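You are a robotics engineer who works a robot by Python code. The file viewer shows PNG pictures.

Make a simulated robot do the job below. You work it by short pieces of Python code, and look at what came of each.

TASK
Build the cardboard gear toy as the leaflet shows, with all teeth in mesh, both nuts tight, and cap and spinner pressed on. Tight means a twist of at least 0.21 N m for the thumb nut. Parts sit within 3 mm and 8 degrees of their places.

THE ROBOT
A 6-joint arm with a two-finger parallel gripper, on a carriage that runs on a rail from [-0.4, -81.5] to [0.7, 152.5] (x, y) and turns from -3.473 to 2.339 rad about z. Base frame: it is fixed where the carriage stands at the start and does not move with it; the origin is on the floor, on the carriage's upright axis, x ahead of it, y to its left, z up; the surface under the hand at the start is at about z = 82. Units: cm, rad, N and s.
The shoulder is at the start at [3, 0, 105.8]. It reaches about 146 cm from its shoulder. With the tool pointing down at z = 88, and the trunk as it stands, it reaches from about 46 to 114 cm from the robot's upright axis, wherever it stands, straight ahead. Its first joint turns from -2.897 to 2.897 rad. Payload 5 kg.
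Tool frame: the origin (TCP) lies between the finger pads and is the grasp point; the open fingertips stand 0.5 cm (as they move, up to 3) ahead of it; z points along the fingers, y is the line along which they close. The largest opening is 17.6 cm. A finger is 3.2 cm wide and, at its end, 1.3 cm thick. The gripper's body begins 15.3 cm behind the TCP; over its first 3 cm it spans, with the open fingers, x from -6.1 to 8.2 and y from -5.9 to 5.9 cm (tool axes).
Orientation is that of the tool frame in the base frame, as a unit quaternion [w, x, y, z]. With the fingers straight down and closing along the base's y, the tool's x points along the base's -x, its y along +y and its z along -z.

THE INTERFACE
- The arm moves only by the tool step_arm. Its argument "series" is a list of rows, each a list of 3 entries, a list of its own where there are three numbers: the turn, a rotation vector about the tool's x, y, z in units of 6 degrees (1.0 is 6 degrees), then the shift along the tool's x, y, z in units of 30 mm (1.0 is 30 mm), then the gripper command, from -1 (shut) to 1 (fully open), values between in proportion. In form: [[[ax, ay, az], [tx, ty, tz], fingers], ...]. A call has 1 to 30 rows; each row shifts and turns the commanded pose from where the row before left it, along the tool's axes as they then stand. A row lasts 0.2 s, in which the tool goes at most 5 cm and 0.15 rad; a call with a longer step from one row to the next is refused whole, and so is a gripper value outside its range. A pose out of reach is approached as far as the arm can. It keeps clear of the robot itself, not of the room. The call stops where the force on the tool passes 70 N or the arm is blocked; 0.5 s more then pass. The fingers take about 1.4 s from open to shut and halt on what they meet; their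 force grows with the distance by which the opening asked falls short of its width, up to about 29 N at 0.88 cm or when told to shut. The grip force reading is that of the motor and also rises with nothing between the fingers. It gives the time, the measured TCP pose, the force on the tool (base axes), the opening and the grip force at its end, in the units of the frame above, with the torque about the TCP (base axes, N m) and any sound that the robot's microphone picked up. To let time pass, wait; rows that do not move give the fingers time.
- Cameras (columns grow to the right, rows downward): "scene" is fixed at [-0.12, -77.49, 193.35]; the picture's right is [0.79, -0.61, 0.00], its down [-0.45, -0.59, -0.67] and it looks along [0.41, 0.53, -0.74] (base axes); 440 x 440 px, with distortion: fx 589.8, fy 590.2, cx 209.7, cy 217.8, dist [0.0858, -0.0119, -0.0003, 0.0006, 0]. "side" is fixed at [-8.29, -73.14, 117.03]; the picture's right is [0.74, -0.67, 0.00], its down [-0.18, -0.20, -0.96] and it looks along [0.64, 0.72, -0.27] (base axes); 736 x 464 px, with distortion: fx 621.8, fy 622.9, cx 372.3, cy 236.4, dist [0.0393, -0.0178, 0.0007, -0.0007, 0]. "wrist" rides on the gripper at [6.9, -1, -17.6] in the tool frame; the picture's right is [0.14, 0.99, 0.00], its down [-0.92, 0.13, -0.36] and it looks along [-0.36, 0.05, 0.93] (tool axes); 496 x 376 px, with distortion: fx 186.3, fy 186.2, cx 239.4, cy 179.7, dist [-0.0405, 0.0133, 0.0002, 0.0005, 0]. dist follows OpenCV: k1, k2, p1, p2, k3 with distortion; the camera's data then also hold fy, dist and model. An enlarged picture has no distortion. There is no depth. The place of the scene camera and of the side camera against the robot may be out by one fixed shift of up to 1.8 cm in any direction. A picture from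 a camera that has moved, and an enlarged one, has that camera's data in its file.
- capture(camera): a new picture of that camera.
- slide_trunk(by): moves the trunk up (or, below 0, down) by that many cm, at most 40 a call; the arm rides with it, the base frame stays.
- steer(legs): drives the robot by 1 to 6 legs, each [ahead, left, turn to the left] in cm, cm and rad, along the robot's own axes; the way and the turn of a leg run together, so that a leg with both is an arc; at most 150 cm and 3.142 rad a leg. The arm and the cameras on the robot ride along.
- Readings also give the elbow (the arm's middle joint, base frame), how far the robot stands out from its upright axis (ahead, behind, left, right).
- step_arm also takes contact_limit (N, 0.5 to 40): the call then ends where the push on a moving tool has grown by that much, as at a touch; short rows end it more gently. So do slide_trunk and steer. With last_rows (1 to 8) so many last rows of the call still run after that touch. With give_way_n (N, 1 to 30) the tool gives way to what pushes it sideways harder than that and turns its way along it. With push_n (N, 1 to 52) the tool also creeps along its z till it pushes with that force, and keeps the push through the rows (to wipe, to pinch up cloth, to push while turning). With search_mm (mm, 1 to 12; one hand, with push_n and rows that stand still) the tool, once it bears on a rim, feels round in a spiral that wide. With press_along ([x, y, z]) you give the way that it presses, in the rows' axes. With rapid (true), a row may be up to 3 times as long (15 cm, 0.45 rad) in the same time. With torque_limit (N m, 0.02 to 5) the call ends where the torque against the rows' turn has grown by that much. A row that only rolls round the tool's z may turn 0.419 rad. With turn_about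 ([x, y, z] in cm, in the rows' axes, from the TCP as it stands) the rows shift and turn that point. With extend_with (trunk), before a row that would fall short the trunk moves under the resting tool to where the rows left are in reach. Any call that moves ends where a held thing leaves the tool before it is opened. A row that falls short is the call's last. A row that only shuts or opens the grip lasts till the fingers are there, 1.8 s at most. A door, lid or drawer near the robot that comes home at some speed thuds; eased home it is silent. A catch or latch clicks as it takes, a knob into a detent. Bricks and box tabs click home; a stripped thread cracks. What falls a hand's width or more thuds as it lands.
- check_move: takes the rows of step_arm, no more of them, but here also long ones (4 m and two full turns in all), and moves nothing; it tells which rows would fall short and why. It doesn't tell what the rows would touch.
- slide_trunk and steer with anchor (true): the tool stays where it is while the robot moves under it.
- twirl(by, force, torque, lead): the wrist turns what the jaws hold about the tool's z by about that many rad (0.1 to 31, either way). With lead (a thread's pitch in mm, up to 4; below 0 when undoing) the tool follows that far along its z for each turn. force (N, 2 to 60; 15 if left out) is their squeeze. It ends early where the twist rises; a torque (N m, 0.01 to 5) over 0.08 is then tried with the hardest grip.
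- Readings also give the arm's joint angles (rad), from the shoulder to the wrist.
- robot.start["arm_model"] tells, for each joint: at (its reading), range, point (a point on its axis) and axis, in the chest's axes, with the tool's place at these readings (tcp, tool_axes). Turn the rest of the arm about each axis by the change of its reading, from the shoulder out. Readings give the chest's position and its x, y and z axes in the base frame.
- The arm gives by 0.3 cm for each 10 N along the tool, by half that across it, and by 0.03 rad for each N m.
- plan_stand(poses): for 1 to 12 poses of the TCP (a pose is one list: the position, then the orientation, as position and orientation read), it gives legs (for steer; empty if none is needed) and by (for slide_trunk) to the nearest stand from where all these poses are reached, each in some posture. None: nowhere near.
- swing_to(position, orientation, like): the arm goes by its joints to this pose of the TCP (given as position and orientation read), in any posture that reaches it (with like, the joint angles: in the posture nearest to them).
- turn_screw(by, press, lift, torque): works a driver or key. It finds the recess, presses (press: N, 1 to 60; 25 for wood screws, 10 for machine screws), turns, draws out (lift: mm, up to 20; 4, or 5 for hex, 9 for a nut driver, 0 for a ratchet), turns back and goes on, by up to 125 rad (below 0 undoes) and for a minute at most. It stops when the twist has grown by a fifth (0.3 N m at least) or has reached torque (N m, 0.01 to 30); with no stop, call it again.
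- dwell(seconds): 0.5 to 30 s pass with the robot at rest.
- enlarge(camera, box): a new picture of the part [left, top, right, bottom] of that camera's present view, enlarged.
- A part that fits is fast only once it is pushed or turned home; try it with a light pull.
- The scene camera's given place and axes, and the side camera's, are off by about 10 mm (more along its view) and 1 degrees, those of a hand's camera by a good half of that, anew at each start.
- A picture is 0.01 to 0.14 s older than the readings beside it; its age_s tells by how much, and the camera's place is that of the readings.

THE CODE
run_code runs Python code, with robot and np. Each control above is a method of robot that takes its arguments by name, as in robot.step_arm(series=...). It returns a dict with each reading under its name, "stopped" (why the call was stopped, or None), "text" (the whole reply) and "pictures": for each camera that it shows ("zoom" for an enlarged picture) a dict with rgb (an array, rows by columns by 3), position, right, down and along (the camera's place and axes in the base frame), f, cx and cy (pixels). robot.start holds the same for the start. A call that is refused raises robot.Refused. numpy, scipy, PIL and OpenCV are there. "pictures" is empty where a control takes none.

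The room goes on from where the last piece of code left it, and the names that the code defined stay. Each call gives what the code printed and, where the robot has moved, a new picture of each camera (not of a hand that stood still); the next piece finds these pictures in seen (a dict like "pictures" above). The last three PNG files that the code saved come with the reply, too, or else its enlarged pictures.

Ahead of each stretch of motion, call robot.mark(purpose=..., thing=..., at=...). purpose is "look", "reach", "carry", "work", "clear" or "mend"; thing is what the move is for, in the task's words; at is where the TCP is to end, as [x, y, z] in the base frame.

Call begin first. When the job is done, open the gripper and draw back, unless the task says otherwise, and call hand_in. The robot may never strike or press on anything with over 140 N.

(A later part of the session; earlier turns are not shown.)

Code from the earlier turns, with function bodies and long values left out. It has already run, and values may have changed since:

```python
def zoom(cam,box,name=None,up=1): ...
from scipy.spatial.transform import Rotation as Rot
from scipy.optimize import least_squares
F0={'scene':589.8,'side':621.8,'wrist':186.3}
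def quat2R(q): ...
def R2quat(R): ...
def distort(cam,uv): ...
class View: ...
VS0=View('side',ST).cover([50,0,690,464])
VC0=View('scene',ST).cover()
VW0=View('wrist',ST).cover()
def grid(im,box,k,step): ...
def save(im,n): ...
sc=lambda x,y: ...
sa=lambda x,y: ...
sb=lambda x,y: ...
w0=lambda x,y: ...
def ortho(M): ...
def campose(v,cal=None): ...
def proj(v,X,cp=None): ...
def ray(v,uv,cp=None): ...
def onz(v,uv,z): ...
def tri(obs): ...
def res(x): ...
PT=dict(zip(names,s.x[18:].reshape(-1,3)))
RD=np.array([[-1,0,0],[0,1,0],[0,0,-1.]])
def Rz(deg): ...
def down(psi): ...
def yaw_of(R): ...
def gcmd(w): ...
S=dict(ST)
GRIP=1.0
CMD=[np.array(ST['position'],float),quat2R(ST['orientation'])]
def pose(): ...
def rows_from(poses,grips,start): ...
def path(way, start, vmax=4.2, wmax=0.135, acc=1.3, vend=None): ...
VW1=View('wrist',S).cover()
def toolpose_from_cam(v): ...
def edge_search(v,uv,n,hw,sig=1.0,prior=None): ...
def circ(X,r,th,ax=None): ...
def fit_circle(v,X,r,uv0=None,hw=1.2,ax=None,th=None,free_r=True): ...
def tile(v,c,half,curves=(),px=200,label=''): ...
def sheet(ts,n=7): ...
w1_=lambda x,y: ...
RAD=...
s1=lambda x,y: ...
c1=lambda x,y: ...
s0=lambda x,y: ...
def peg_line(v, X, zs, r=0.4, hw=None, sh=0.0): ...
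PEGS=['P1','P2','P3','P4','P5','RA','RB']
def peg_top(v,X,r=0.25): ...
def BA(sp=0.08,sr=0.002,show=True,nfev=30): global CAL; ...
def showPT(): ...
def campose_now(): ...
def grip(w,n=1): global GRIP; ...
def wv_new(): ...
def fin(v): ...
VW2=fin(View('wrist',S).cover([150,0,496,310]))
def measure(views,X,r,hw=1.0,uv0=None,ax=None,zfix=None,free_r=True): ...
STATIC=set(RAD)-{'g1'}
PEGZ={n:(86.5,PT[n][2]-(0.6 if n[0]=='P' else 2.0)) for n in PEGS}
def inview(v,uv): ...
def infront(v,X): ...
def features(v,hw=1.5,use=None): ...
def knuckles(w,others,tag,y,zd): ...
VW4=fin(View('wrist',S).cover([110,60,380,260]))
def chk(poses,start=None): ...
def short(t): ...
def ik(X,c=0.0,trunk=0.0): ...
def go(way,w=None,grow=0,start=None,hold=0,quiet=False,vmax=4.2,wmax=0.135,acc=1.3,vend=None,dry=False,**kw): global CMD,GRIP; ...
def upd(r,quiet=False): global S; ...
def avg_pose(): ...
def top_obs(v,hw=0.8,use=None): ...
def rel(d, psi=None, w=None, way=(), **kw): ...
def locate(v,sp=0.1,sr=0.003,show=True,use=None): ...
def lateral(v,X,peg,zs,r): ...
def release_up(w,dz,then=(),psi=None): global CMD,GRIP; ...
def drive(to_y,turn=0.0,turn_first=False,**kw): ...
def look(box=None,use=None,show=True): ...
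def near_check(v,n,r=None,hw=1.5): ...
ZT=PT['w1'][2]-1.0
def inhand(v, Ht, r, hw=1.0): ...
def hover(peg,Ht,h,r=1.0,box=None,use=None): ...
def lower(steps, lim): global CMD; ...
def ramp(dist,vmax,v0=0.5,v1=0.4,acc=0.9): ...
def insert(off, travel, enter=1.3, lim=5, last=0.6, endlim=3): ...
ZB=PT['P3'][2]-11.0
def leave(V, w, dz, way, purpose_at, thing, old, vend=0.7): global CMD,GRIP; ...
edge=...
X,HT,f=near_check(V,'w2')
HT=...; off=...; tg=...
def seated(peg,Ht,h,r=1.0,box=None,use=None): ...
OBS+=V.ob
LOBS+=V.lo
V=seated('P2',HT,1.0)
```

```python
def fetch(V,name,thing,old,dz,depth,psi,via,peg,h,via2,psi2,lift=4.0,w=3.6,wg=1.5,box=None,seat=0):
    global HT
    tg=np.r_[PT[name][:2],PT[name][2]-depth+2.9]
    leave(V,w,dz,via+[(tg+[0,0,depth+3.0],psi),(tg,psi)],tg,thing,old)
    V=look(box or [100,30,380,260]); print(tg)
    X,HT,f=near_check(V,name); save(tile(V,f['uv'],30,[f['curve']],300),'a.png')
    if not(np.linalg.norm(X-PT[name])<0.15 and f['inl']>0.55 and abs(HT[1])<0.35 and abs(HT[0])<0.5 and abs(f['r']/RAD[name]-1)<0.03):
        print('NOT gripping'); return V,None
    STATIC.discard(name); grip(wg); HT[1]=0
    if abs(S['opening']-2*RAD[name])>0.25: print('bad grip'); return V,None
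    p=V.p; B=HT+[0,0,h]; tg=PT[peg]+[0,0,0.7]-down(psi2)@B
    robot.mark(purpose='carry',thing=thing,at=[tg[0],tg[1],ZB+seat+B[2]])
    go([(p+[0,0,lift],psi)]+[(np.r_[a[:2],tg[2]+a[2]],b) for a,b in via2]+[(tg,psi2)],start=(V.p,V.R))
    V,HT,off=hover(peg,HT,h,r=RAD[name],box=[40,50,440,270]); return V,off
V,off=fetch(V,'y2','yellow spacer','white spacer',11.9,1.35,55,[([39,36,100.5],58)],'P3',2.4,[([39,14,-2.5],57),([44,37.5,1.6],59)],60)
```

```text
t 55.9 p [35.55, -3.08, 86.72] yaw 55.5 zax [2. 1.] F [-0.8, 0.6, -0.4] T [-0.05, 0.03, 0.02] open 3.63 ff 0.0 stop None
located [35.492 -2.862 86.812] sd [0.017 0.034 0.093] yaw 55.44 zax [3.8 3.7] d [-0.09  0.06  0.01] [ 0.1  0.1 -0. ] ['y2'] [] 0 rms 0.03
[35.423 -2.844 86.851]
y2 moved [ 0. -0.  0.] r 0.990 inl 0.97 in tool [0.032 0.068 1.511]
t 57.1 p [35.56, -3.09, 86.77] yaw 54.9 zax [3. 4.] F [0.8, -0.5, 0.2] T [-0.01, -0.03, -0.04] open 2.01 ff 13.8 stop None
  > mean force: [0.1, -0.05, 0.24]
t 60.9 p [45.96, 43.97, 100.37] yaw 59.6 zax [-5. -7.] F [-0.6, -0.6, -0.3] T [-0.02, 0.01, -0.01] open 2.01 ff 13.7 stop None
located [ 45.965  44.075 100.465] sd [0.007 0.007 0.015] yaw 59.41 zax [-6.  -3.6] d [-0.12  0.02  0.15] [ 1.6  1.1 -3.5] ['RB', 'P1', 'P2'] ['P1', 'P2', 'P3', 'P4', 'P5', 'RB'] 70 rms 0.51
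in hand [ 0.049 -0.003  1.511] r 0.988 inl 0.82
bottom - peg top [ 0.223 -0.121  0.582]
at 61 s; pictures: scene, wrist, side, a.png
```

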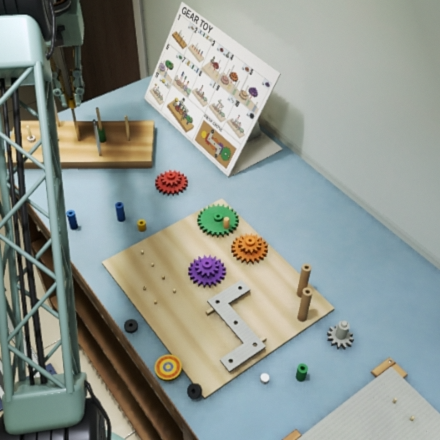

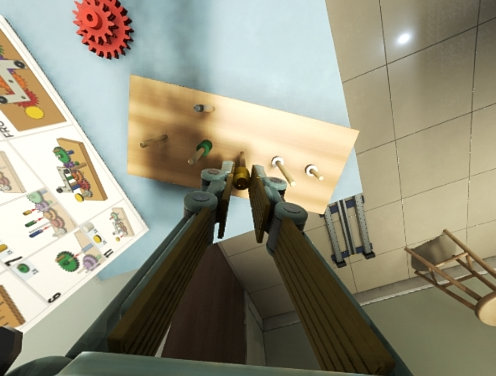

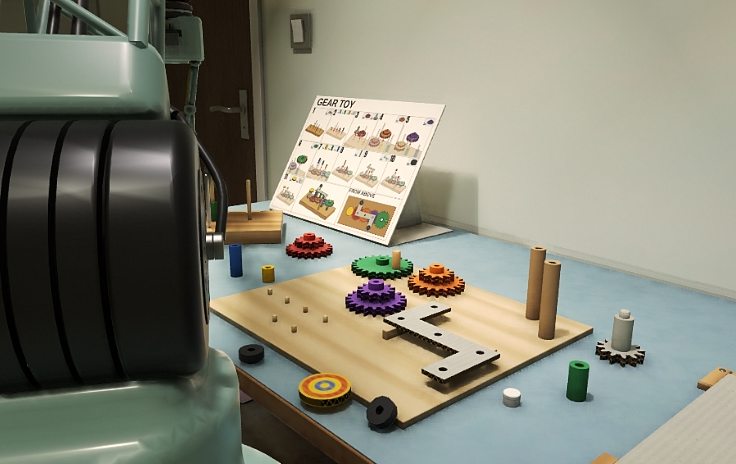

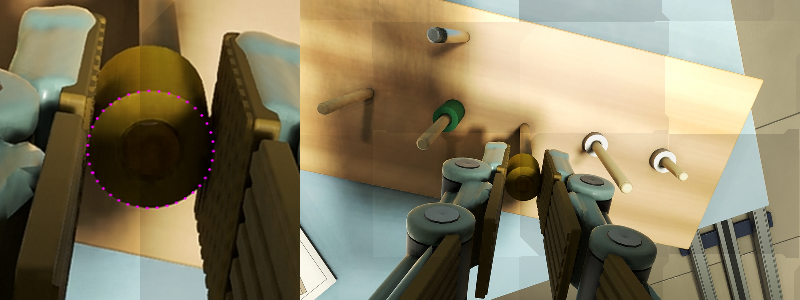

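```python
def mixR(Ra,Rb,k): return Rot.from_rotvec(k*Rot.from_matrix(Rb@Ra.T).as_rotvec()).as_matrix()@Ra
def sync(V,k=0.35):
    global CMD
    CMD=[V.p.copy(),mixR(CMD[1],V.R,k)]; return tuple(CMD)
OBS+=V.ob; LOBS+=V.lo
sync(V,0.8)
r=insert(off,11.0-0.05)
V=seated('P3',HT,2.4)
```

```text
t 62.5 p [45.91, 44.07, 98.46] yaw 59.5 zax [-7. -4.] F [0.2, -0.8, 1.1] T [0.01, 0.02, 0.03] open 2.01 ff 13.8 stop None
t 64.2 p [45.87, 44.15, 89.56] yaw 59.6 zax [-4. -5.] F [-0.7, 0.3, -0.2] T [0.03, -0.02, -0.01] open 2.01 ff 13.8 stop None
t 65.7 p [45.87, 44.14, 88.75] yaw 59.6 zax [-4. -5.] F [0.5, -0.2, 0.1] T [0.01, -0.02, -0.01] open 2.01 ff 14.0 stop stopped in row 3: the force on the tool changed by as much as was asked; the commanded pose now lies on the row's line, as far along as the tool got
  > stopped in row 3: the force on the tool changed by as much as was asked; the commanded pose now lies on the row's line, as far along as the tool got
located [45.809 44.208 89.014] sd [0.002 0.002 0.004] yaw 59.40 zax [-5.5 -2.1] d [-0.09 -0.06  0.15] [ 0.2  2.3 -3.6] ['RB', 'P1', 'P5'] ['P1', 'P2', 'P3', 'P4', 'P5', 'RA', 'RB'] 69 rms 0.64
in hand [ 0.166 -0.001  1.511] r 0.995 inl 0.71
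bottom off [ 0.007 -0.082] height over base 0.13
at 66 s; pictures: scene, wrist, side, a.png
```

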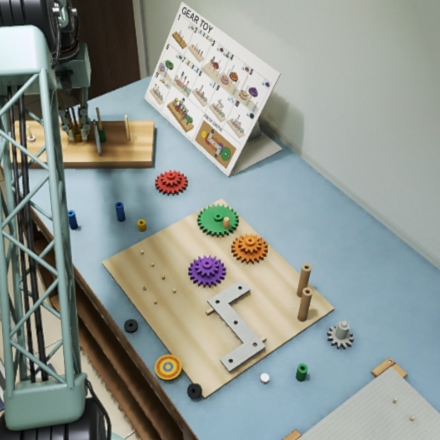

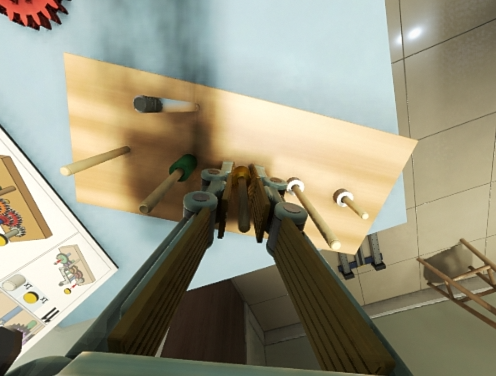

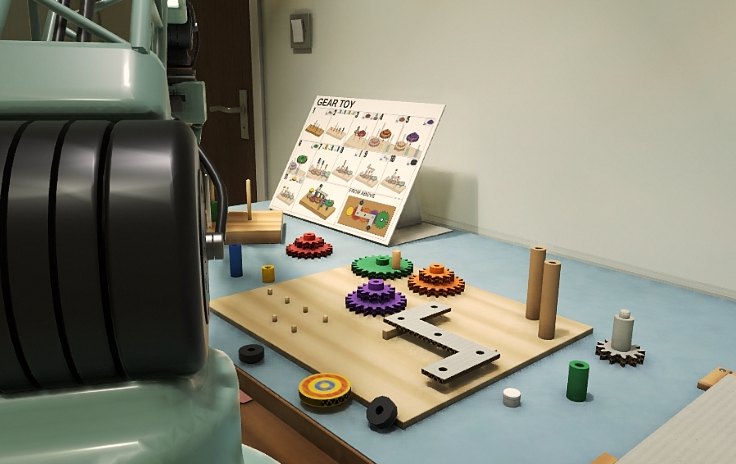

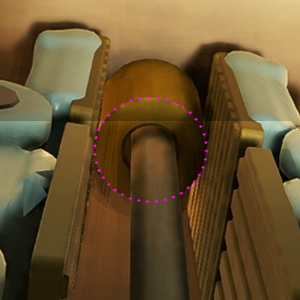

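```python
RB_=0.998
def features(v,hw=1.5,use=None):
    ob=[];lo=[]; v.rad=[]
    for n in STATIC:
        if use and n not in use: continue
        if not infront(v,PT[n]) or not inview(v,proj(v,circ(PT[n],RAD[n]*1.1,np.arange(8)*np.pi/4))): continue
        f=fit_circle(v,PT[n],RAD[n],hw=hw)
        if f['inl']>0.7 and abs(f['r']/RAD[n]-1)<0.035:
            ob.append((v,n,f['uv'],0.04))
            cp=campose(v)
            if RAD[n]>0.9 and f['inl']>0.8: v.rad.append((n,np.linalg.norm(PT[n]-cp[0])*RAD[n]*RB_/f['r']))
    for n in PEGS:
        if use and n not in use: continue
        if PEGZ[n] is None or not infront(v,PT[n]): continue
        zs=np.array([z for z in np.linspace(*PEGZ[n],12) if inview(v,proj(v,np.r_[PT[n][:2],z]+np.array([[.7,0,0],[-.7,0,0],[0,.7,0],[0,-.7,0]])))])
        if len(zs)<4: continue
        L,wd=peg_line(v,PT[n],zs)
        if len(L)>=4 and abs(wd)<0.06: lo+=[(v,n,z,uv,nn,0.12) for z,uv,nn in L]
    return ob,lo
def locate(v,sp=0.12,sr=0.003,show=True,use=None):
    for it in range(2):
        ob,lo=features(v,1.8 if it==0 else 0.8,use); ob+=top_obs(v,1.5 if it==0 else 0.6,use)
        def res(x):
            v.p=v.p0+x[:3]; v.R=Rot.from_rotvec(x[3:]).as_matrix()@v.R0; cp=campose(v)
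            r=[(proj(v,PT[o[1]],cp)-o[2])/o[3] for o in ob]+[[((proj(v,np.r_[PT[o[1]][:2],o[2]],cp)-o[3])@o[4])/o[5]] for o in lo]
            r+=[[(np.linalg.norm(PT[n]-cp[0])-d)/(d*d*1.3e-4)] for n,d in v.rad]
            r=np.concatenate(r) if len(r) else np.zeros(0)
            return np.r_[np.sign(r)*np.sqrt(8*(np.sqrt(1+r*r/4)-1)),x[:3]/sp,x[3:]/sr]
        s=least_squares(res,np.r_[v.p-v.p0,Rot.from_matrix(v.R@v.R0.T).as_rotvec()],x_scale=[1,1,1,.02,.02,.02]); r=res(s.x)
    v.ob,v.lo=ob,lo; v.sd=np.sqrt(np.diag(np.linalg.inv(s.jac.T@s.jac)))
    if show: print('located',v.p.round(3),'sd',v.sd[:3].round(3),'yaw %.2f'%yaw_of(v.R),'zax',(v.R[:,2]*1000).round(1)[:2],[o[1] for o in ob],sorted({o[1] for o in lo}),len(lo),'rms %.2f'%np.sqrt((r[:-6]**2).mean()) if len(r)>6 else '')
    return v
def leave(V,w,dz,way,purpose_at,thing,old,vend=0.7):
    global GRIP,CMD
    robot.mark(purpose='clear',thing=old,at=list(V.p+[0,0,dz]))
    st=sync(V); W=[(V.p+[0,0,dz],st[1])]+[(np.array(a,float),down(b) if np.isscalar(b) else b) for a,b in way]
    ps=[st]+path(W,st,vend=vend); g=gcmd(w); rows=rows_from(ps,[g]*len(ps),st)
    k=int(np.ceil(len(ps)/30)); sub=ps[::-1][::k][::-1]
    t=robot.check_move(series=rows_from(sub,[g]*len(sub),st))['text']
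    if 'every row is in reach' not in t: raise RuntimeError(t)
    r=robot.step_arm(series=rows[:1]); GRIP=g; rows=rows[1:]
    robot.mark(purpose='reach',thing=thing,at=[float(a) for a in purpose_at])
    for i in range(0,len(rows),30):
        r=robot.step_arm(series=rows[i:i+30])
        if r['stopped']: break
    CMD=list(ps[-1]); return upd(r)
def fetch(V,name,thing,old,dz,depth,psi,via,peg,h,via2,psi2,lift=4.0,w=3.6,wg=1.5,box=None,seat=0):
    global HT
    tg=np.r_[PT[name][:2],PT[name][2]-depth+2.9]
    leave(V,w,dz,via+[(tg+[0,0,depth+3.0],psi),(tg,psi)],tg,thing,old)
    V=look(box or [60,0,440,290]); print(tg)
    X,HT,f=near_check(V,name); save(tile(V,f['uv'],30,[f['curve']],300),'a.png')
    if not(np.linalg.norm(X-PT[name])<0.15 and f['inl']>0.55 and abs(HT[1])<0.35 and abs(HT[0])<0.5 and abs(f['r']/RAD[name]-1)<0.03):
        print('NOT gripping'); return V,None
    STATIC.discard(name); grip(wg); HT[1]=0
    if abs(S['opening']-2*RAD[name])>0.25: print('bad grip'); return V,None
    p=V.p; B=HT+[0,0,h]; tg=PT[peg]+[0,0,0.7]-down(psi2)@B
    robot.mark(purpose='carry',thing=thing,at=[tg[0],tg[1],ZB+seat+B[2]])
    go([(p+[0,0,lift],psi)]+[(np.r_[a[:2],tg[2]+a[2]],b) for a,b in via2]+[(tg,psi2)],start=sync(V))
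    V,HT,off=hover(peg,HT,h,r=RAD[name],box=[40,50,440,270]); sync(V); return V,off
PEGZ['P2']=(86.5,PEGZ['P2'][1]); PEGZ['P3']=(87.8,PEGZ['P3'][1])
V,off=fetch(V,'b1','blue spacer','yellow spacer',11.6,2.2,60,[([41,37,100.5],60)],'P5',5.2,[([45,23.5,-1],60),([55.3,32,1.2],60)],60)
```

```text
t 69.9 p [30.82, 19.3, 87.7] yaw 60.0 zax [-3.  1.] F [0.2, 0.9, -0.6] T [0.03, 0.03, 0.0] open 3.62 ff 0.1 stop None
located [30.684 19.418 87.752] sd [0.005 0.009 0.022] yaw 60.10 zax [-4.   3.7] ['b2', 'y1', 'b1'] [] 0 rms 0.85
[30.558 19.432 87.912]
b1 moved [-0.002  0.002  0.   ] r 0.993 inl 0.86 in tool [0.05  0.116 0.54 ]
t 70.8 p [30.82, 19.29, 87.74] yaw 60.0 zax [-1.  2.] F [-0.6, -0.2, 0.1] T [-0.01, -0.03, -0.04] open 2.01 ff 14.6 stop None
  > mean force: [-0.33, 0.08, -0.13]
t 74.0 p [56.65, 36.22, 99.88] yaw 60.1 zax [ 4. -2.] F [0.9, 0.8, -0.8] T [0.0, 0.01, -0.03] open 2.01 ff 14.0 stop None
located [56.571 36.317 99.922] sd [0.005 0.006 0.011] yaw 59.95 zax [ 3.7 -1.4] ['RB', 'P4', 'P1', 'RA', 'P3', 'P2'] ['P1', 'P2', 'P3', 'P4', 'P5', 'RA', 'RB'] 77 rms 0.42
in hand [ 0.128 -0.008  0.54 ] r 1.057 inl 0.54
bottom - peg top [-0.234 -0.049  0.883]
at 74 s; pictures: scene, wrist, side, a.png
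```

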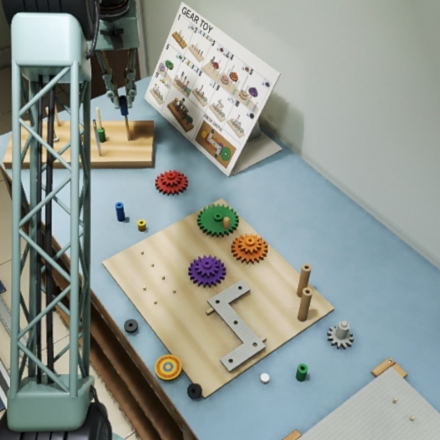

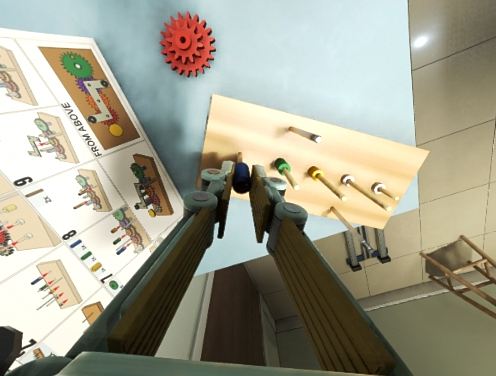

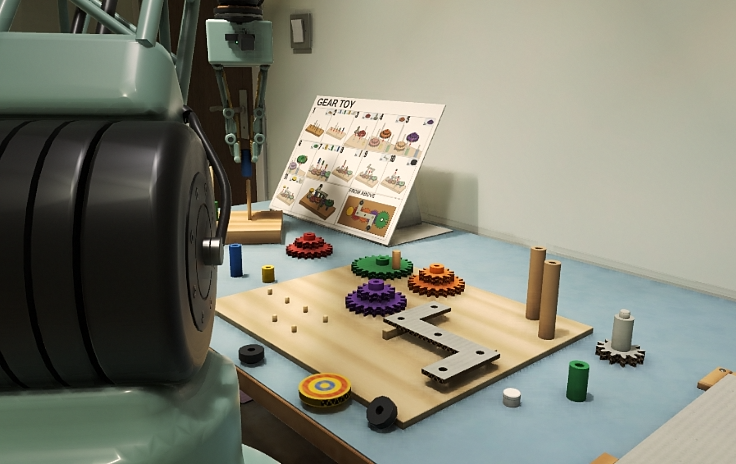

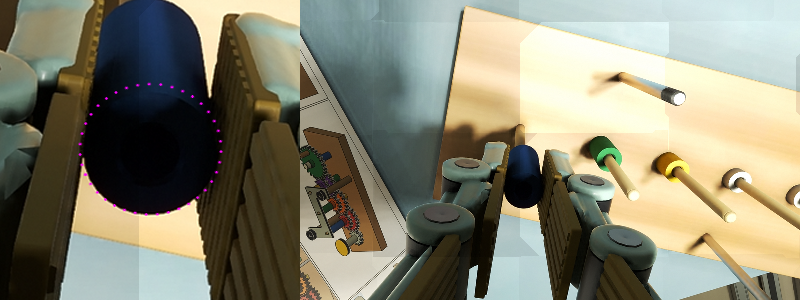

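```python
def arc_fit(v,H,r,a0,a1,hw=1.2):
    # arc of a circle normal to the tool's z, angles from the tool's +x
    H=np.array(H,float); th=np.radians(np.linspace(a0,a1,41))
    def pts(H,th): return proj(v,v.p+(H+r*np.c_[np.cos(th),np.sin(th),0*th])@v.R.T)
    for h in(hw,hw*.5,0.4):
        q=pts(H,th); tg=pts(H,th+1e-3)-q; n=np.c_[tg[:,1],-tg[:,0]]; n/=np.linalg.norm(n,axis=1)[:,None]
        off,g=edge_search(v,q,n,h,prior=h)
        A=np.c_[((pts(H+[.01,0,0],th)-q)*n).sum(1),((pts(H+[0,.01,0],th)-q)*n).sum(1)]*100
        w=np.minimum(g/np.median(g),1); ww=w
        for s_ in(.6,.3,.15,.1,.07):
            x=np.linalg.lstsq(A*ww[:,None],off*ww,rcond=None)[0]; e=off-A@x; ww=w/np.sqrt(1+(e/s_)**4)
        H[:2]+=x
    return H,float((np.abs(e)<.12).mean()),pts(H,th)
H0=np.array([0.05,0,0.54])
T,i1,c1_=arc_fit(V,H0,1.0,115,245); B,i2,c2_=arc_fit(V,H0+[0,0,5.2],1.0,-75,75); print(T,i1,B,i2)
Xb=V.p+V.R@B; print(Xb-PT['P5'])
VS9=View('side',S).cover([220,130,280,200]); VC9=View('scene',S).cover([100,80,145,135])
Xs=V.p+V.R@H0
for v in(VS9,VC9): print(lateral(v,Xs,'P5',np.linspace(Xs[2]-5.0,Xs[2]-2.8,5),1.0))
for v in (VS9,VC9):
    d=PT['P5']-campose(v)[0]; a=np.cross(d,[0,0,1]); a/=np.linalg.norm(a); print('pred',(Xb-PT['P5'])@a)
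    cpv=campose(v)[0]; az=np.arctan2(*(cpv-Xb)[1::-1]); f=fit_circle(v,Xb,1.0,hw=1.0,th=az+np.radians(np.linspace(-70,70,30)),free_r=False); print(f['uv']-proj(v,Xb),f['inl'],np.linalg.norm(cpv-Xb)/F0[v.cam])
save(tile(V,proj(V,Xs)-[0,5],22,[c1_,c2_],400),'a.png')
```

```text
[ 0.069 -0.003  0.54 ] 0.9512195121951219 [0.056 0.003 5.74 ] 0.926829268292683
[-0.209  0.019  0.883]
[np.float64(-0.184), np.float64(-0.184), np.float64(-0.185), np.float64(-0.187), np.float64(-0.183)]
[np.float64(-0.187), np.float64(-0.192), np.float64(-0.196), np.float64(-0.148), np.float64(-0.138)]
pred -0.1894842581869017
[ 0.03  -0.072] 1.0 0.20643419131968543
pred -0.19546513969190674
[ 0.003 -0.185] 1.0 0.27122082054953867
at 74 s; pictures: a.png
```

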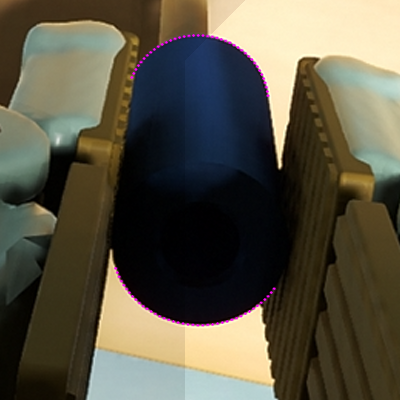

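```python
OBS+=V.ob; LOBS+=V.lo
off=Xb-PT['P5']; HT=T
r=insert(off,PT['P5'][2]-ZB-0.05)
V=look([100,20,496,290]); B,i2,c2_=arc_fit(V,HT+[0,0,5.2],1.0,-75,75); Xb=V.p+V.R@B; print(B,i2,(Xb-PT['P5'])[:2],Xb[2]-ZB)
VS9=View('side',S).cover([205,170,285,240]); save(VS9.crop([205,170,285,240],6),'a.png')
```

```text
t 75.9 p [56.96, 36.25, 97.58] yaw 60.1 zax [ 5. -4.] F [0.3, -0.5, -0.3] T [-0.01, -0.03, 0.02] open 2.01 ff 14.5 stop None
t 77.4 p [56.95, 36.28, 91.15] yaw 60.1 zax [4. 0.] F [-2.5, -0.2, 0.7] T [-0.01, 0.08, 0.0] open 2.01 ff 13.4 stop None
t 78.5 p [56.89, 36.09, 90.98] yaw 60.1 zax [4. 0.] F [-0.4, 0.4, 0.5] T [0.0, 0.04, -0.01] open 2.01 ff 13.8 stop stopped in row 3: the force on the tool changed by as much as was asked; the commanded pose now lies on the row's line, as far along as the tool got
  > stopped in row 3: the force on the tool changed by as much as was asked; the commanded pose now lies on the row's line, as far along as the tool got
located [56.852 36.361 91.094] sd [0.003 0.005 0.007] yaw 59.96 zax [3.9 2. ] ['RB', 'P4'] ['P1', 'P2', 'P3', 'P4', 'P5', 'RA', 'RB'] 73 rms 0.47
[ 0.106 -0.094  5.74 ] 0.5609756097560976 [ 0.133 -0.01 ] 0.38130021482017185
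at 78 s; pictures: scene, wrist, side, a.png
```

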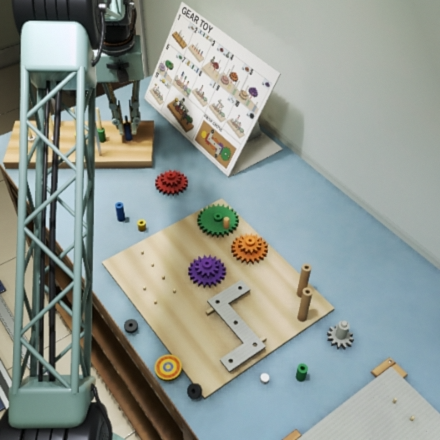

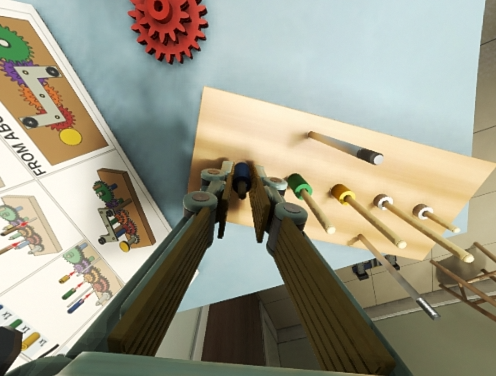

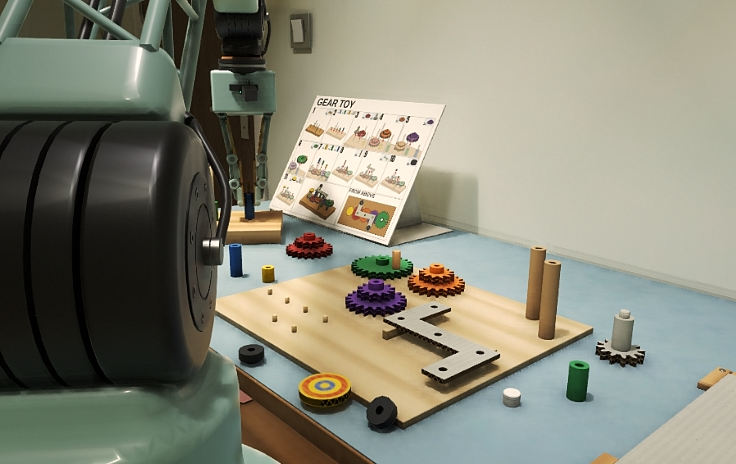

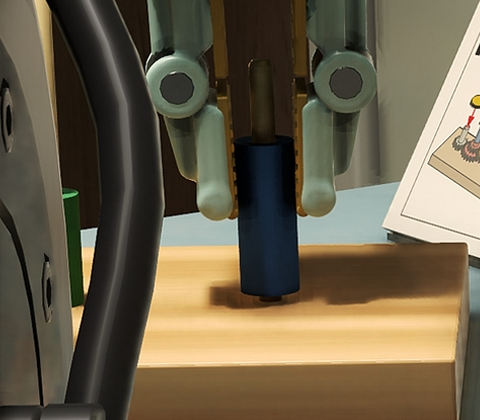

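```python
def tooth_outline(N,ph,hw=None):
    rp=N*0.2; prof=hw or [(-0.45,0.29),(-0.2,0.28),(0,0.25),(0.2,0.18),(0.4,0.08)]
    out=[]
    for k in range(N):
        a=ph+2*np.pi*k/N; e=np.array([np.cos(a),np.sin(a)]); t=np.array([-e[1],e[0]])
        for d,w in prof: out+=[e*(rp+d)+t*w,e*(rp+d)-t*w]
    return np.array(out)
def flank_fit(v,C,N,ph,R=None,keep=None,hw=None,dr=(-0.2,-0.1,0,0.1,0.2),wid=None,free_c=False):
    # edges of the teeth's flanks on the top face; C: centre at that face
    R=np.eye(3) if R is None else R; rp=N*0.2; C=np.array(C,float); wid=wid or 0.0
    ks,ds,sg=[a.ravel() for a in np.meshgrid(np.arange(N),dr,(1,-1),indexing='ij')]
    def pts(ph,dw,C):
        a=ph+2*np.pi*ks/N; w=np.interp(ds,[-.45,-.2,0,.2,.4],[.29,.28,.25,.18,.08])+dw
        P=np.c_[(rp+ds)*np.cos(a)-sg*w*np.sin(a),(rp+ds)*np.sin(a)+sg*w*np.cos(a),0*a]; return proj(v,C+P@R.T),a
    for h in(0.2,0.1,0.06):
        q,a=pts(ph,wid,C); n=(pts(ph,wid+.01,C)[0]-q)*100; L=np.linalg.norm(n,axis=1); n/=L[:,None]
        off,g=edge_search(v,q,n,h*np.median(L),prior=h*np.median(L)); off=off/L
        m=np.ones(len(a)) if keep is None else keep(a).astype(float)
        w=np.minimum(g/np.percentile(g[m>0],50),1)*m; ww=w
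        A=np.c_[sg*rp,np.ones(len(a))]
        if free_c: A=np.c_[A,-sg*np.sin(a),sg*np.cos(a)]
        for s_ in(.1,.06,.04,.025,.02):
            x=np.linalg.lstsq(A*ww[:,None],off*ww,rcond=None)[0]; e=off-A@x; ww=w/np.sqrt(1+(e/s_)**4)
        ph+=x[0]; wid+=x[1]
        if free_c: C=C+R@np.r_[x[2:],0]
    return dict(ph=ph%(2*np.pi/N),wid=wid,inl=float((np.abs(e[m>0])<0.025).mean()),score=float((g*(np.abs(e)<0.025)*m).sum()/m.sum()),C=C,curve=proj(v,C+np.c_[tooth_outline(N,ph),np.zeros(N*10)]@R.T))
def phase(v,C,N,**kw):
    fs=[flank_fit(v,C,N,p,**kw) for p in np.arange(8)*2*np.pi/N/8]
    fs=[f for f in fs if abs(f['wid'])<0.08] or fs
    return max(fs,key=lambda f:f['score'])
for n,v in(('purple',VW1),('orange',VW2),('red',VW4)):
    for N,rng in((20,np.arange(-2.6,-2.15,.1)),(12,np.arange(-1.3,-0.85,.1))):
        f=phase(v,PT[n]+[0,0,rng[2]],N,free_c=True); print(n,N,'ph %.2f wid %.3f inl %.2f'%(np.degrees(f['ph']),f['wid'],f['inl']),end=' ')
        p,d=ray(v,proj(v,f['C'])); t=((PT[n][:2]-p[:2])@d[:2])/(d[:2]@d[:2]); print('level',(p+d*t-PT[n]).round(3))
ts=[]
for n,v in(('purple',VW1),('purple',VS0),('ggear',VW1),('ggear',VS0)):
    cur=[phase(v,PT[n]+[0,0,z],N)['curve'] for N,z in(((20,-2.4),(12,-1.0)) if n!='ggear' else((24,-1.0),))]
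    ts.append(tile(v,proj(v,PT[n]-[0,0,1.5]),45 if v.cam=='wrist' else 34,cur,480))
save(sheet(ts,2),'a.png')
```

```text
purple 20 ph 8.67 wid -0.014 inl 0.99 level [-0.    -0.    -2.414]
purple 12 ph 29.67 wid -0.010 inl 0.99 level [-0.    -0.    -1.012]
orange 20 ph 8.66 wid -0.016 inl 0.97 level [ 0.001  0.001 -2.432]
orange 12 ph 29.67 wid -0.008 inl 1.00 level [ 0.     0.    -1.015]
red 20 ph 8.03 wid -0.015 inl 0.98 level [ 0.002 -0.002 -2.417]
red 12 ph 29.03 wid -0.010 inl 0.98 level [ 0.002 -0.003 -1.016]
at 78 s; pictures: a.png
```

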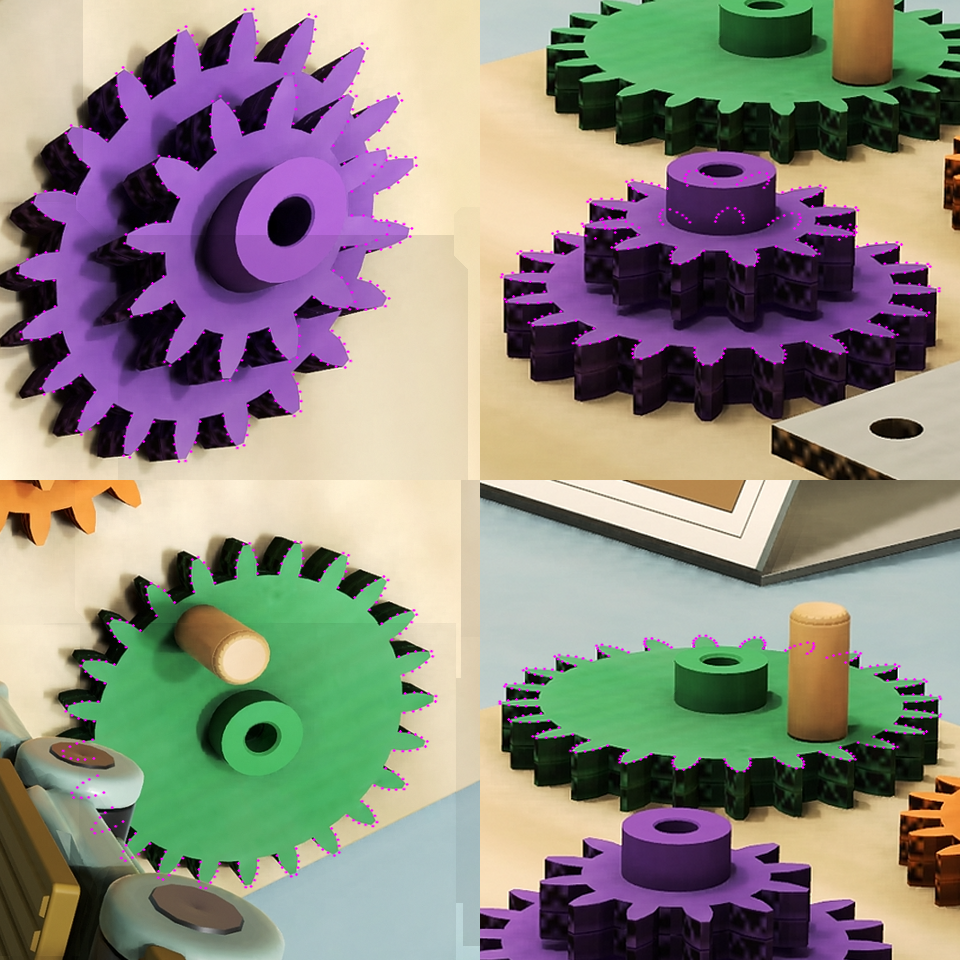

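```python
FLIP=np.diag([1.,1.,1.])
def level_R(v): return v.R@RD.T@Rz(-yaw_of(v.R))   # base axes, tilted with the tool
def gear_inhand(v,Ht,levels):
    out=[]
    for N,dz in levels:
        C=v.p+v.R@(Ht+[0,0,dz]); psi=np.radians(yaw_of(v.R))
        f=phase(v,C,N,R=level_R(v),free_c=True,keep=lambda a:np.cos(a-psi)<0.1)
        f['H']=v.R.T@(f['C']-v.p); out.append(f); print('N',N,'ph %.2f wid %.3f inl %.2f'%(np.degrees(f['ph']),f['wid'],f['inl']),'in tool',f['H'].round(3))
    return out
def hover(peg,Ht,h,r=1.0,box=None,use=None,levels=None):
    v=look(box or [100,60,420,270],use=use); cur=[]
    T,i1,c1_=arc_fit(v,Ht,r,115,245); cur.append(c1_); print('top',T.round(3),round(i1,2))
    if levels:
        v.gf=gear_inhand(v,Ht,levels); cur+=[f['curve'] for f in v.gf]; Bt=np.r_[v.gf[0]['H'][:2],Ht[2]+h]
        H=np.r_[Bt[:2],Ht[2]]
    else:
        Bt,i2,c2_=arc_fit(v,Ht+[0,0,h],r,-75,75); cur.append(c2_); print('bottom',Bt.round(3),round(i2,2)); H=T
    v.Bt=Bt; off=v.p+v.R@Bt-PT[peg]; print('bottom - peg top',off.round(3))
    save(tile(v,proj(v,v.p+v.R@(Ht+[0,0,h/2])),60 if levels else 30,cur,500 if levels else 350),'a.png')
    return v,H,off
def fetch(V,name,thing,old,dz,depth,psi,via,peg,h,via2,psi2,lift=4.0,w=3.6,wg=1.5,box=None,seat=0,levels=None):
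    global HT
    tg=np.r_[PT[name][:2],PT[name][2]-depth+2.9]
    leave(V,w,dz,via+[(tg+[0,0,depth+3.0],psi),(tg,psi)],tg,thing,old)
    V=look(box or [60,0,440,290]); print(tg)
    X,HT,f=near_check(V,name); save(tile(V,f['uv'],30,[f['curve']],300),'a.png')
    if not(np.linalg.norm(X-PT[name])<0.15 and f['inl']>0.55 and abs(HT[1])<0.35 and abs(HT[0])<0.5 and abs(f['r']/RAD[name]-1)<0.03 and 2.9-HT[2]>0.5):
        print('NOT gripping'); return V,None
    STATIC.discard(name); grip(wg); HT[1]=0
    if abs(S['opening']-2*RAD[name])>0.25: print('bad grip'); return V,None
    if callable(psi2): psi2=psi2(V)
    p=V.p; B=HT+[0,0,h]; tg=PT[peg]+[0,0,0.7]-down(psi2)@B
    robot.mark(purpose='carry',thing=thing,at=[tg[0],tg[1],ZB+seat+B[2]])
    go([(p+[0,0,lift],psi)]+[(np.r_[a[:2],tg[2]+a[2]],psi+(psi2-psi)*b) for a,b in via2]+[(tg,psi2)],start=sync(V))
    V,HT,off=hover(peg,HT,h,r=RAD[name],box=[40,50,440,270],levels=levels); sync(V); return V,off
sync(V); lower([[-0.04,-0.03,-0.2],[0,0,-0.12]],None); V.p=CMD[0].copy()
PEGZ['P5']=(90.6,PEGZ['P5'][1])
GL=[(20,2.4),(12,1.0)]
V,off=fetch(V,'red','red gear','blue spacer',6.6,0.75,58,[([57.3,28,96.5],59)],'P2',3.6,[([54,26,1.2],0.3),([43.5,43.5,1.5],0.9)],58,lift=5,w=3.8,wg=1.6,seat=1.0,levels=GL)
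```

```text
t 79.3 p [56.88, 36.19, 90.78] yaw 60.2 zax [ 5. -1.] F [-0.1, -0.1, 0.3] T [0.05, -0.02, -0.02] open 2.01 ff 13.5 stop None
t 82.7 p [58.3, 17.32, 87.78] yaw 58.2 zax [-1. -3.] F [0.6, -0.4, 0.5] T [0.01, -0.05, -0.02] open 3.8 ff 0.1 stop None
located [58.224 17.587 87.827] sd [0.008 0.009 0.023] yaw 58.27 zax [ 0.2 -4.3] ['red', 'b2', 'y1'] ['RB'] 4 rms 0.97
[58.153 17.632 87.761]
red moved [-0.008  0.006  0.   ] r 1.094 inl 0.83 in tool [-0.009  0.099  2.215]
t 83.5 p [58.31, 17.32, 87.77] yaw 58.2 zax [-1. -3.] F [-0.3, 0.3, -0.7] T [0.0, 0.0, 0.0] open 2.16 ff 13.6 stop None
  > mean force: [-0.17, 0.09, 0.03]
t 87.0 p [40.45, 47.7, 102.38] yaw 58.2 zax [-1. -3.] F [-0.2, 0.0, -0.6] T [0.0, 0.02, 0.03] open 2.16 ff 13.5 stop None
located [ 40.437  47.824 102.533] sd [0.01  0.01  0.011] yaw 58.11 zax [-0.2 -4.4] ['RB', 'P4', 'P1', 'P5'] ['P2', 'P3', 'P4', 'P5', 'RA', 'RB'] 55 rms 0.59
top [-0.025  0.002  2.215] 0.95
N 20 ph 7.57 wid -0.014 inl 0.85 in tool [-0.01  -0.019  4.615]
N 12 ph 0.58 wid -0.016 inl 0.71 in tool [-0.014  0.074  3.215]
bottom - peg top [-0.026 -0.05   0.738]
at 87 s; pictures: scene, wrist, side, a.png
```

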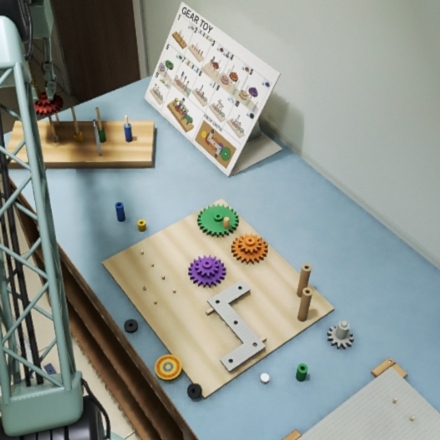

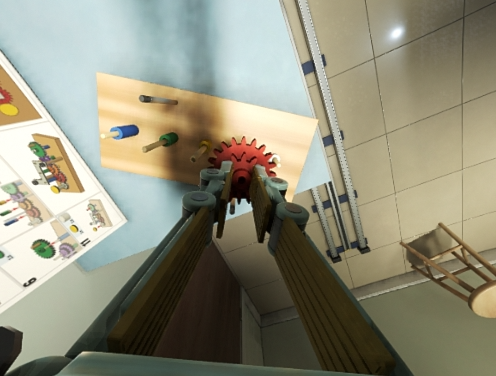

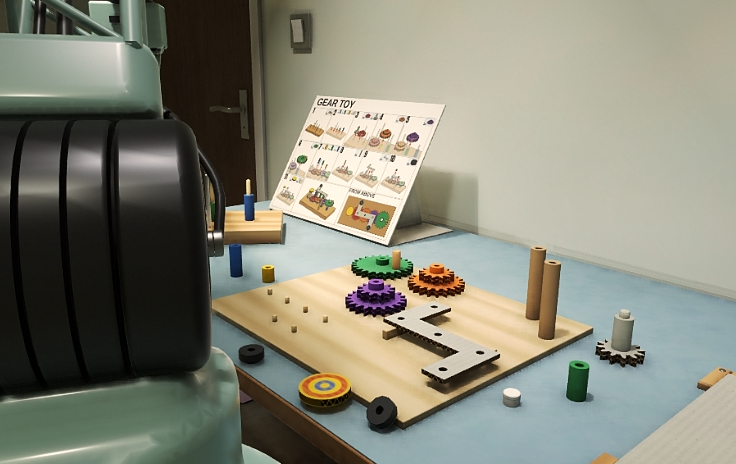

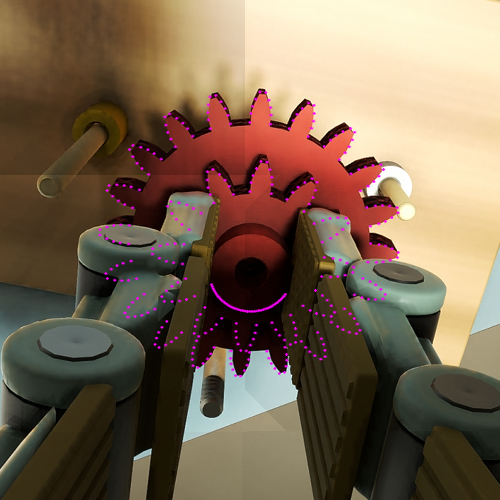

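```python
HT=np.array([-0.015,0,HT[2]]); off=V.p+V.R@(HT+[0,0,3.6])-PT['P2']; print(off)
r=insert(off,10.0-0.05,endlim=4)
V=look([0,20,400,290]); gf=gear_inhand(V,HT,GL[:1]); B=V.p+V.R@(HT+[0,0,3.6]); print((B-PT['P2'])[:2],B[2]-ZB)
save(tile(V,proj(V,B),60,[gf[0]['curve']],400),'a.png')
```

```text
[-0.04  -0.036  0.738]
t 88.6 p [40.54, 47.76, 100.33] yaw 58.2 zax [-1. -3.] F [0.7, 0.1, -0.4] T [-0.02, -0.01, -0.04] open 2.16 ff 14.0 stop None
t 90.3 p [40.55, 47.66, 92.29] yaw 58.3 zax [3. 4.] F [-0.8, 1.2, -1.7] T [0.03, -0.01, 0.02] open 2.16 ff 13.7 stop None
t 91.4 p [40.46, 47.71, 91.75] yaw 58.2 zax [ 3. -1.] F [1.1, -0.3, 0.9] T [-0.02, 0.01, -0.01] open 2.16 ff 13.4 stop None
located [40.438 47.869 91.837] sd [0.002 0.003 0.004] yaw 58.05 zax [ 4.3 -1.6] ['RB', 'P4', 'P1', 'RA'] ['P1', 'P2', 'P3', 'P4', 'P5', 'RA', 'RB'] 77 rms 0.67
N 20 ph 8.37 wid -0.012 inl 0.91 in tool [-0.036  0.019  4.615]
[-0.013  0.025] 1.0495295823958486
at 91 s; pictures: scene, wrist, side, a.png
```

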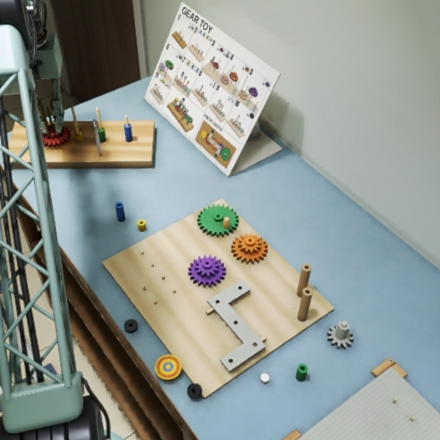

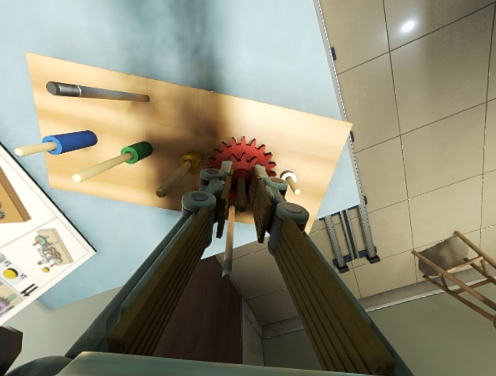

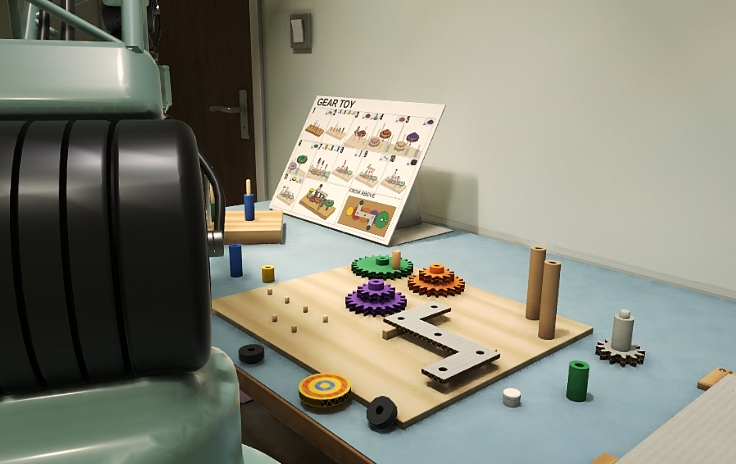

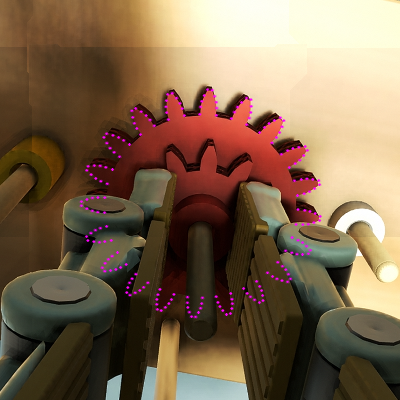

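```python
X,fs,e=measure([VS0,VC0,VW0],PT['pin']-[0,0,0.8],1.2,hw=1.5); print(X,X[2]-ZT,e,[(round(f['r'],3),round(f['inl'],2)) for f in fs])
ts=[tile(f['v'],f['uv'],np.abs(f['curve']-f['uv']).max()*2,[f['curve']],260) for f in fs]
PT['pinS']=X
X2,fs,e=measure([VS0,VC0,VW0],np.r_[X[:2],PT['pin'][2]],0.55,hw=0.8); print(X2,X2[2]-ZT,e,[(round(f['r'],3),round(f['inl'],2)) for f in fs])
for v in(VC0,VW0):
    f=phase(v,np.r_[X[:2],ZT+1.2],12); print(np.degrees(f['ph']),f['wid'],f['inl']); ts.append(tile(v,proj(v,np.r_[X[:2],ZT+1.2]),22,[f['curve']],260))
save(sheet(ts,5),'a.png')
```

```text
[ 61.152 -41.434  87.189] 5.179627429573259 [-0.013 -0.005 -0.005  0.024 -0.015  0.025] [(np.float64(1.096), 0.92), (np.float64(1.098), 1.0), (np.float64(1.095), 0.9)]
[ 61.14  -41.434  87.958] 5.948014145736863 [-0.046  0.165  0.063 -0.24  -0.107 -0.023] [(np.float64(0.5), 0.64), (np.float64(0.513), 0.96), (np.float64(0.511), 0.89)]
5.606212067653458 -0.0004926925705251447 0.8083333333333333
5.643798403707416 0.0070897387979883195 0.6583333333333333
at 91 s; pictures: a.png
```

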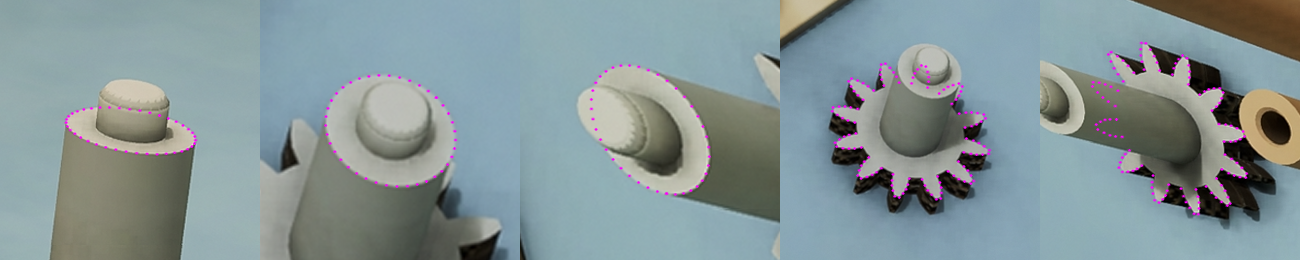

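```python
ALPHA=np.degrees(np.arctan2(*(PT['P5']-PT['P1'])[1::-1])); print(ALPHA)
def mesh_phase(Nnew,Nold,phold,a_new_to_old):
    uo=((a_new_to_old+180-phold)*Nold/360)%1; un=0.5-uo
    return (a_new_to_old-un*360/Nnew)%(360/Nnew)
def wrap(a,per): return (a+per/2)%per-per/2
PEGZ['P2']=(90.0,PEGZ['P2'][1])
RAD['pinS']=1.1; STATIC.add('pinS')
print(mesh_phase(12,20,8.05,ALPHA))
tg=np.r_[PT['pinS'][:2],PT['pinS'][2]-2.3+2.9]
leave(V,3.8,9.2,[([44,30,101],56),([60.3,-38,99],38),(tg+[0,0,6],36.4),(tg,36.4)],tg,'pinion','red gear')
V=look([60,0,496,300]); print(tg)
X,HT,f=near_check(V,'pinS'); save(tile(V,f['uv'],40,[f['curve']],400),'a.png')
```

```text
-35.44960282614106
27.05105913029047
t 99.0 p [61.54, -41.51, 87.72] yaw 36.4 zax [-1.  2.] F [0.4, -0.8, 0.9] T [0.05, 0.04, 0.01] open 3.79 ff 0.0 stop None
located [ 61.449 -41.467  87.684] sd [0.002 0.003 0.005] yaw 36.34 zax [-0.7  2. ] ['pinS', 'purple', 'h4', 'h2', 'tB', 'h3', 'h1', 'g2', 'h5'] [] 0 rms 0.87
[ 61.152 -41.434  87.789]
pinS moved [ 0.002 -0.008  0.   ] r 1.096 inl 0.92 in tool [0.223 0.194 0.496]
at 99 s; pictures: scene, wrist, side, a.png
```

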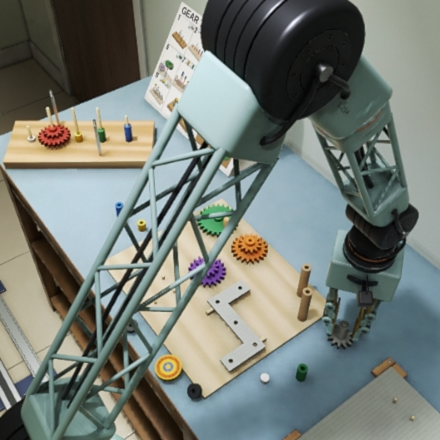

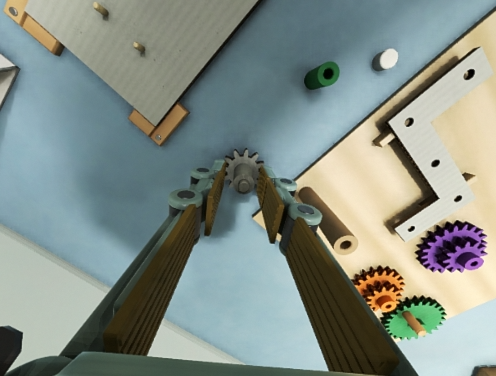

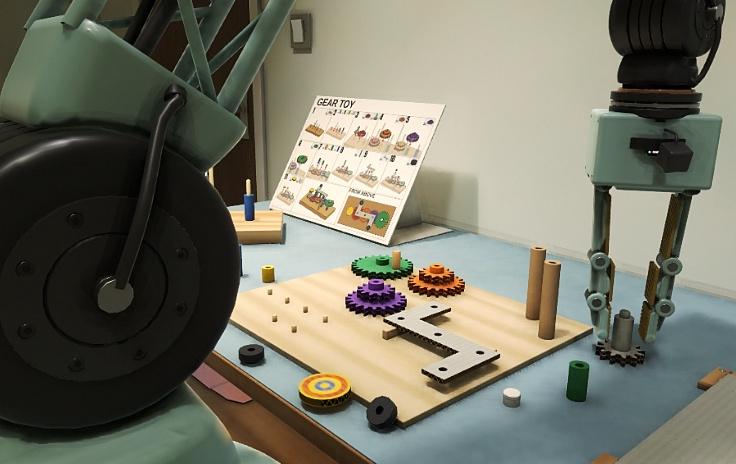

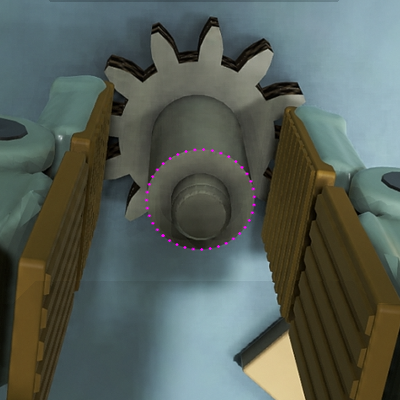

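```python
OBS+=V.ob
for v in(VS0,VC0,VW0): OBS.append((v,'pinS',fit_circle(v,PT['pinS'],1.1,hw=0.8)['uv'],0.04))
VCAP=V
VC=View('scene',S).cover([20,105,140,160]); f=phase(VC,np.r_[PT['P2'][:2],ZB+2.2],20); print('red',np.degrees(f['ph']),f['inl']); PH={'red':np.degrees(f['ph'])}
f=phase(VC,np.r_[PT['P2'][:2],ZB+3.6],12); print('red small',np.degrees(f['ph']),f['inl'])
STATIC.discard('pinS'); grip(1.6); HT[1]=0
psi2=yaw_of(V.R)+21.6+wrap(mesh_phase(12,20,PH['red'],ALPHA)-(5.62+21.6),30); print(psi2)
B=HT+[0,0,5.2]; tg=PT['P1']+[0,0,0.7]-down(psi2)@B
robot.mark(purpose='carry',thing='pinion',at=[tg[0],tg[1],ZB+1+B[2]])
go([(V.p+[0,0,12.5],38)],start=sync(V))
h0=np.arctan2(S['chest axes'][0][1],S['chest axes'][0][0])
drive(-6.8)
h1=np.arctan2(S['chest axes'][0][1],S['chest axes'][0][0]); print(np.degrees(h1-h0))
V=look([60,0,496,300]); CMD[1]=Rz(np.degrees(h1-h0))@CMD[1]; print(yaw_of(CMD[1]))
go([([41,28,99.5],52),([34.6,47,97.8],psi2),(tg,psi2)],start=sync(V))
V,HT,off=hover('P1',HT,5.2,r=1.1,box=[0,40,400,270],levels=[(12,4.0)]); sync(V)
```

```text
red 8.40652689964998 0.805
red small 29.422152614473177 0.8583333333333333
t 100.1 p [61.49, -41.48, 87.72] yaw 36.4 zax [-3.  3.] F [0.0, 0.6, 0.3] T [0.0, 0.0, -0.03] open 2.22 ff 17.2 stop None
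  > mean force: [-0.04, -0.22, 0.09]
57.17914633650156
t 101.9 p [61.37, -41.66, 100.07] yaw 38.1 zax [-1.  2.] F [0.2, 0.5, -0.3] T [0.0, 0.01, 0.01] open 2.22 ff 16.9 stop None
t 104.2 p [61.61, -8.16, 99.97] yaw 38.2 zax [-3.  1.] F [-0.5, -0.3, -0.7] T [0.03, -0.01, 0.01] open 2.22 ff 17.0 stop None
[-0.0, -6.8, 105.76] 42.9
0.07707451299106946
located [ 61.571  -7.973 100.146] sd [0.006 0.007 0.006] yaw 38.18 zax [1.2 1.5] ['purple', 'ggear', 'h2', 'orange', 'b2', 'y1', 'h1', 'tA'] ['P4', 'P5', 'RB'] 21 rms 0.84
38.077074512991054
t 108.6 p [35.41, 51.84, 96.49] yaw 57.0 zax [2. 1.] F [-0.4, 0.1, 0.5] T [0.04, -0.02, 0.02] open 2.22 ff 16.4 stop None
located [35.323 51.923 96.56 ] sd [0.015 0.007 0.12 ] yaw 57.00 zax [-0.2  1. ] [] ['P2', 'P3', 'P4', 'P5', 'RA', 'RB'] 64 rms 0.68
top [0.186 0.01  0.496] 0.98
N 12 ph 26.77 wid -0.016 inl 0.81 in tool [0.193 0.021 4.496]
bottom - peg top [-0.074  0.23   0.827]
at 109 s; pictures: scene, wrist, side, a.png
```

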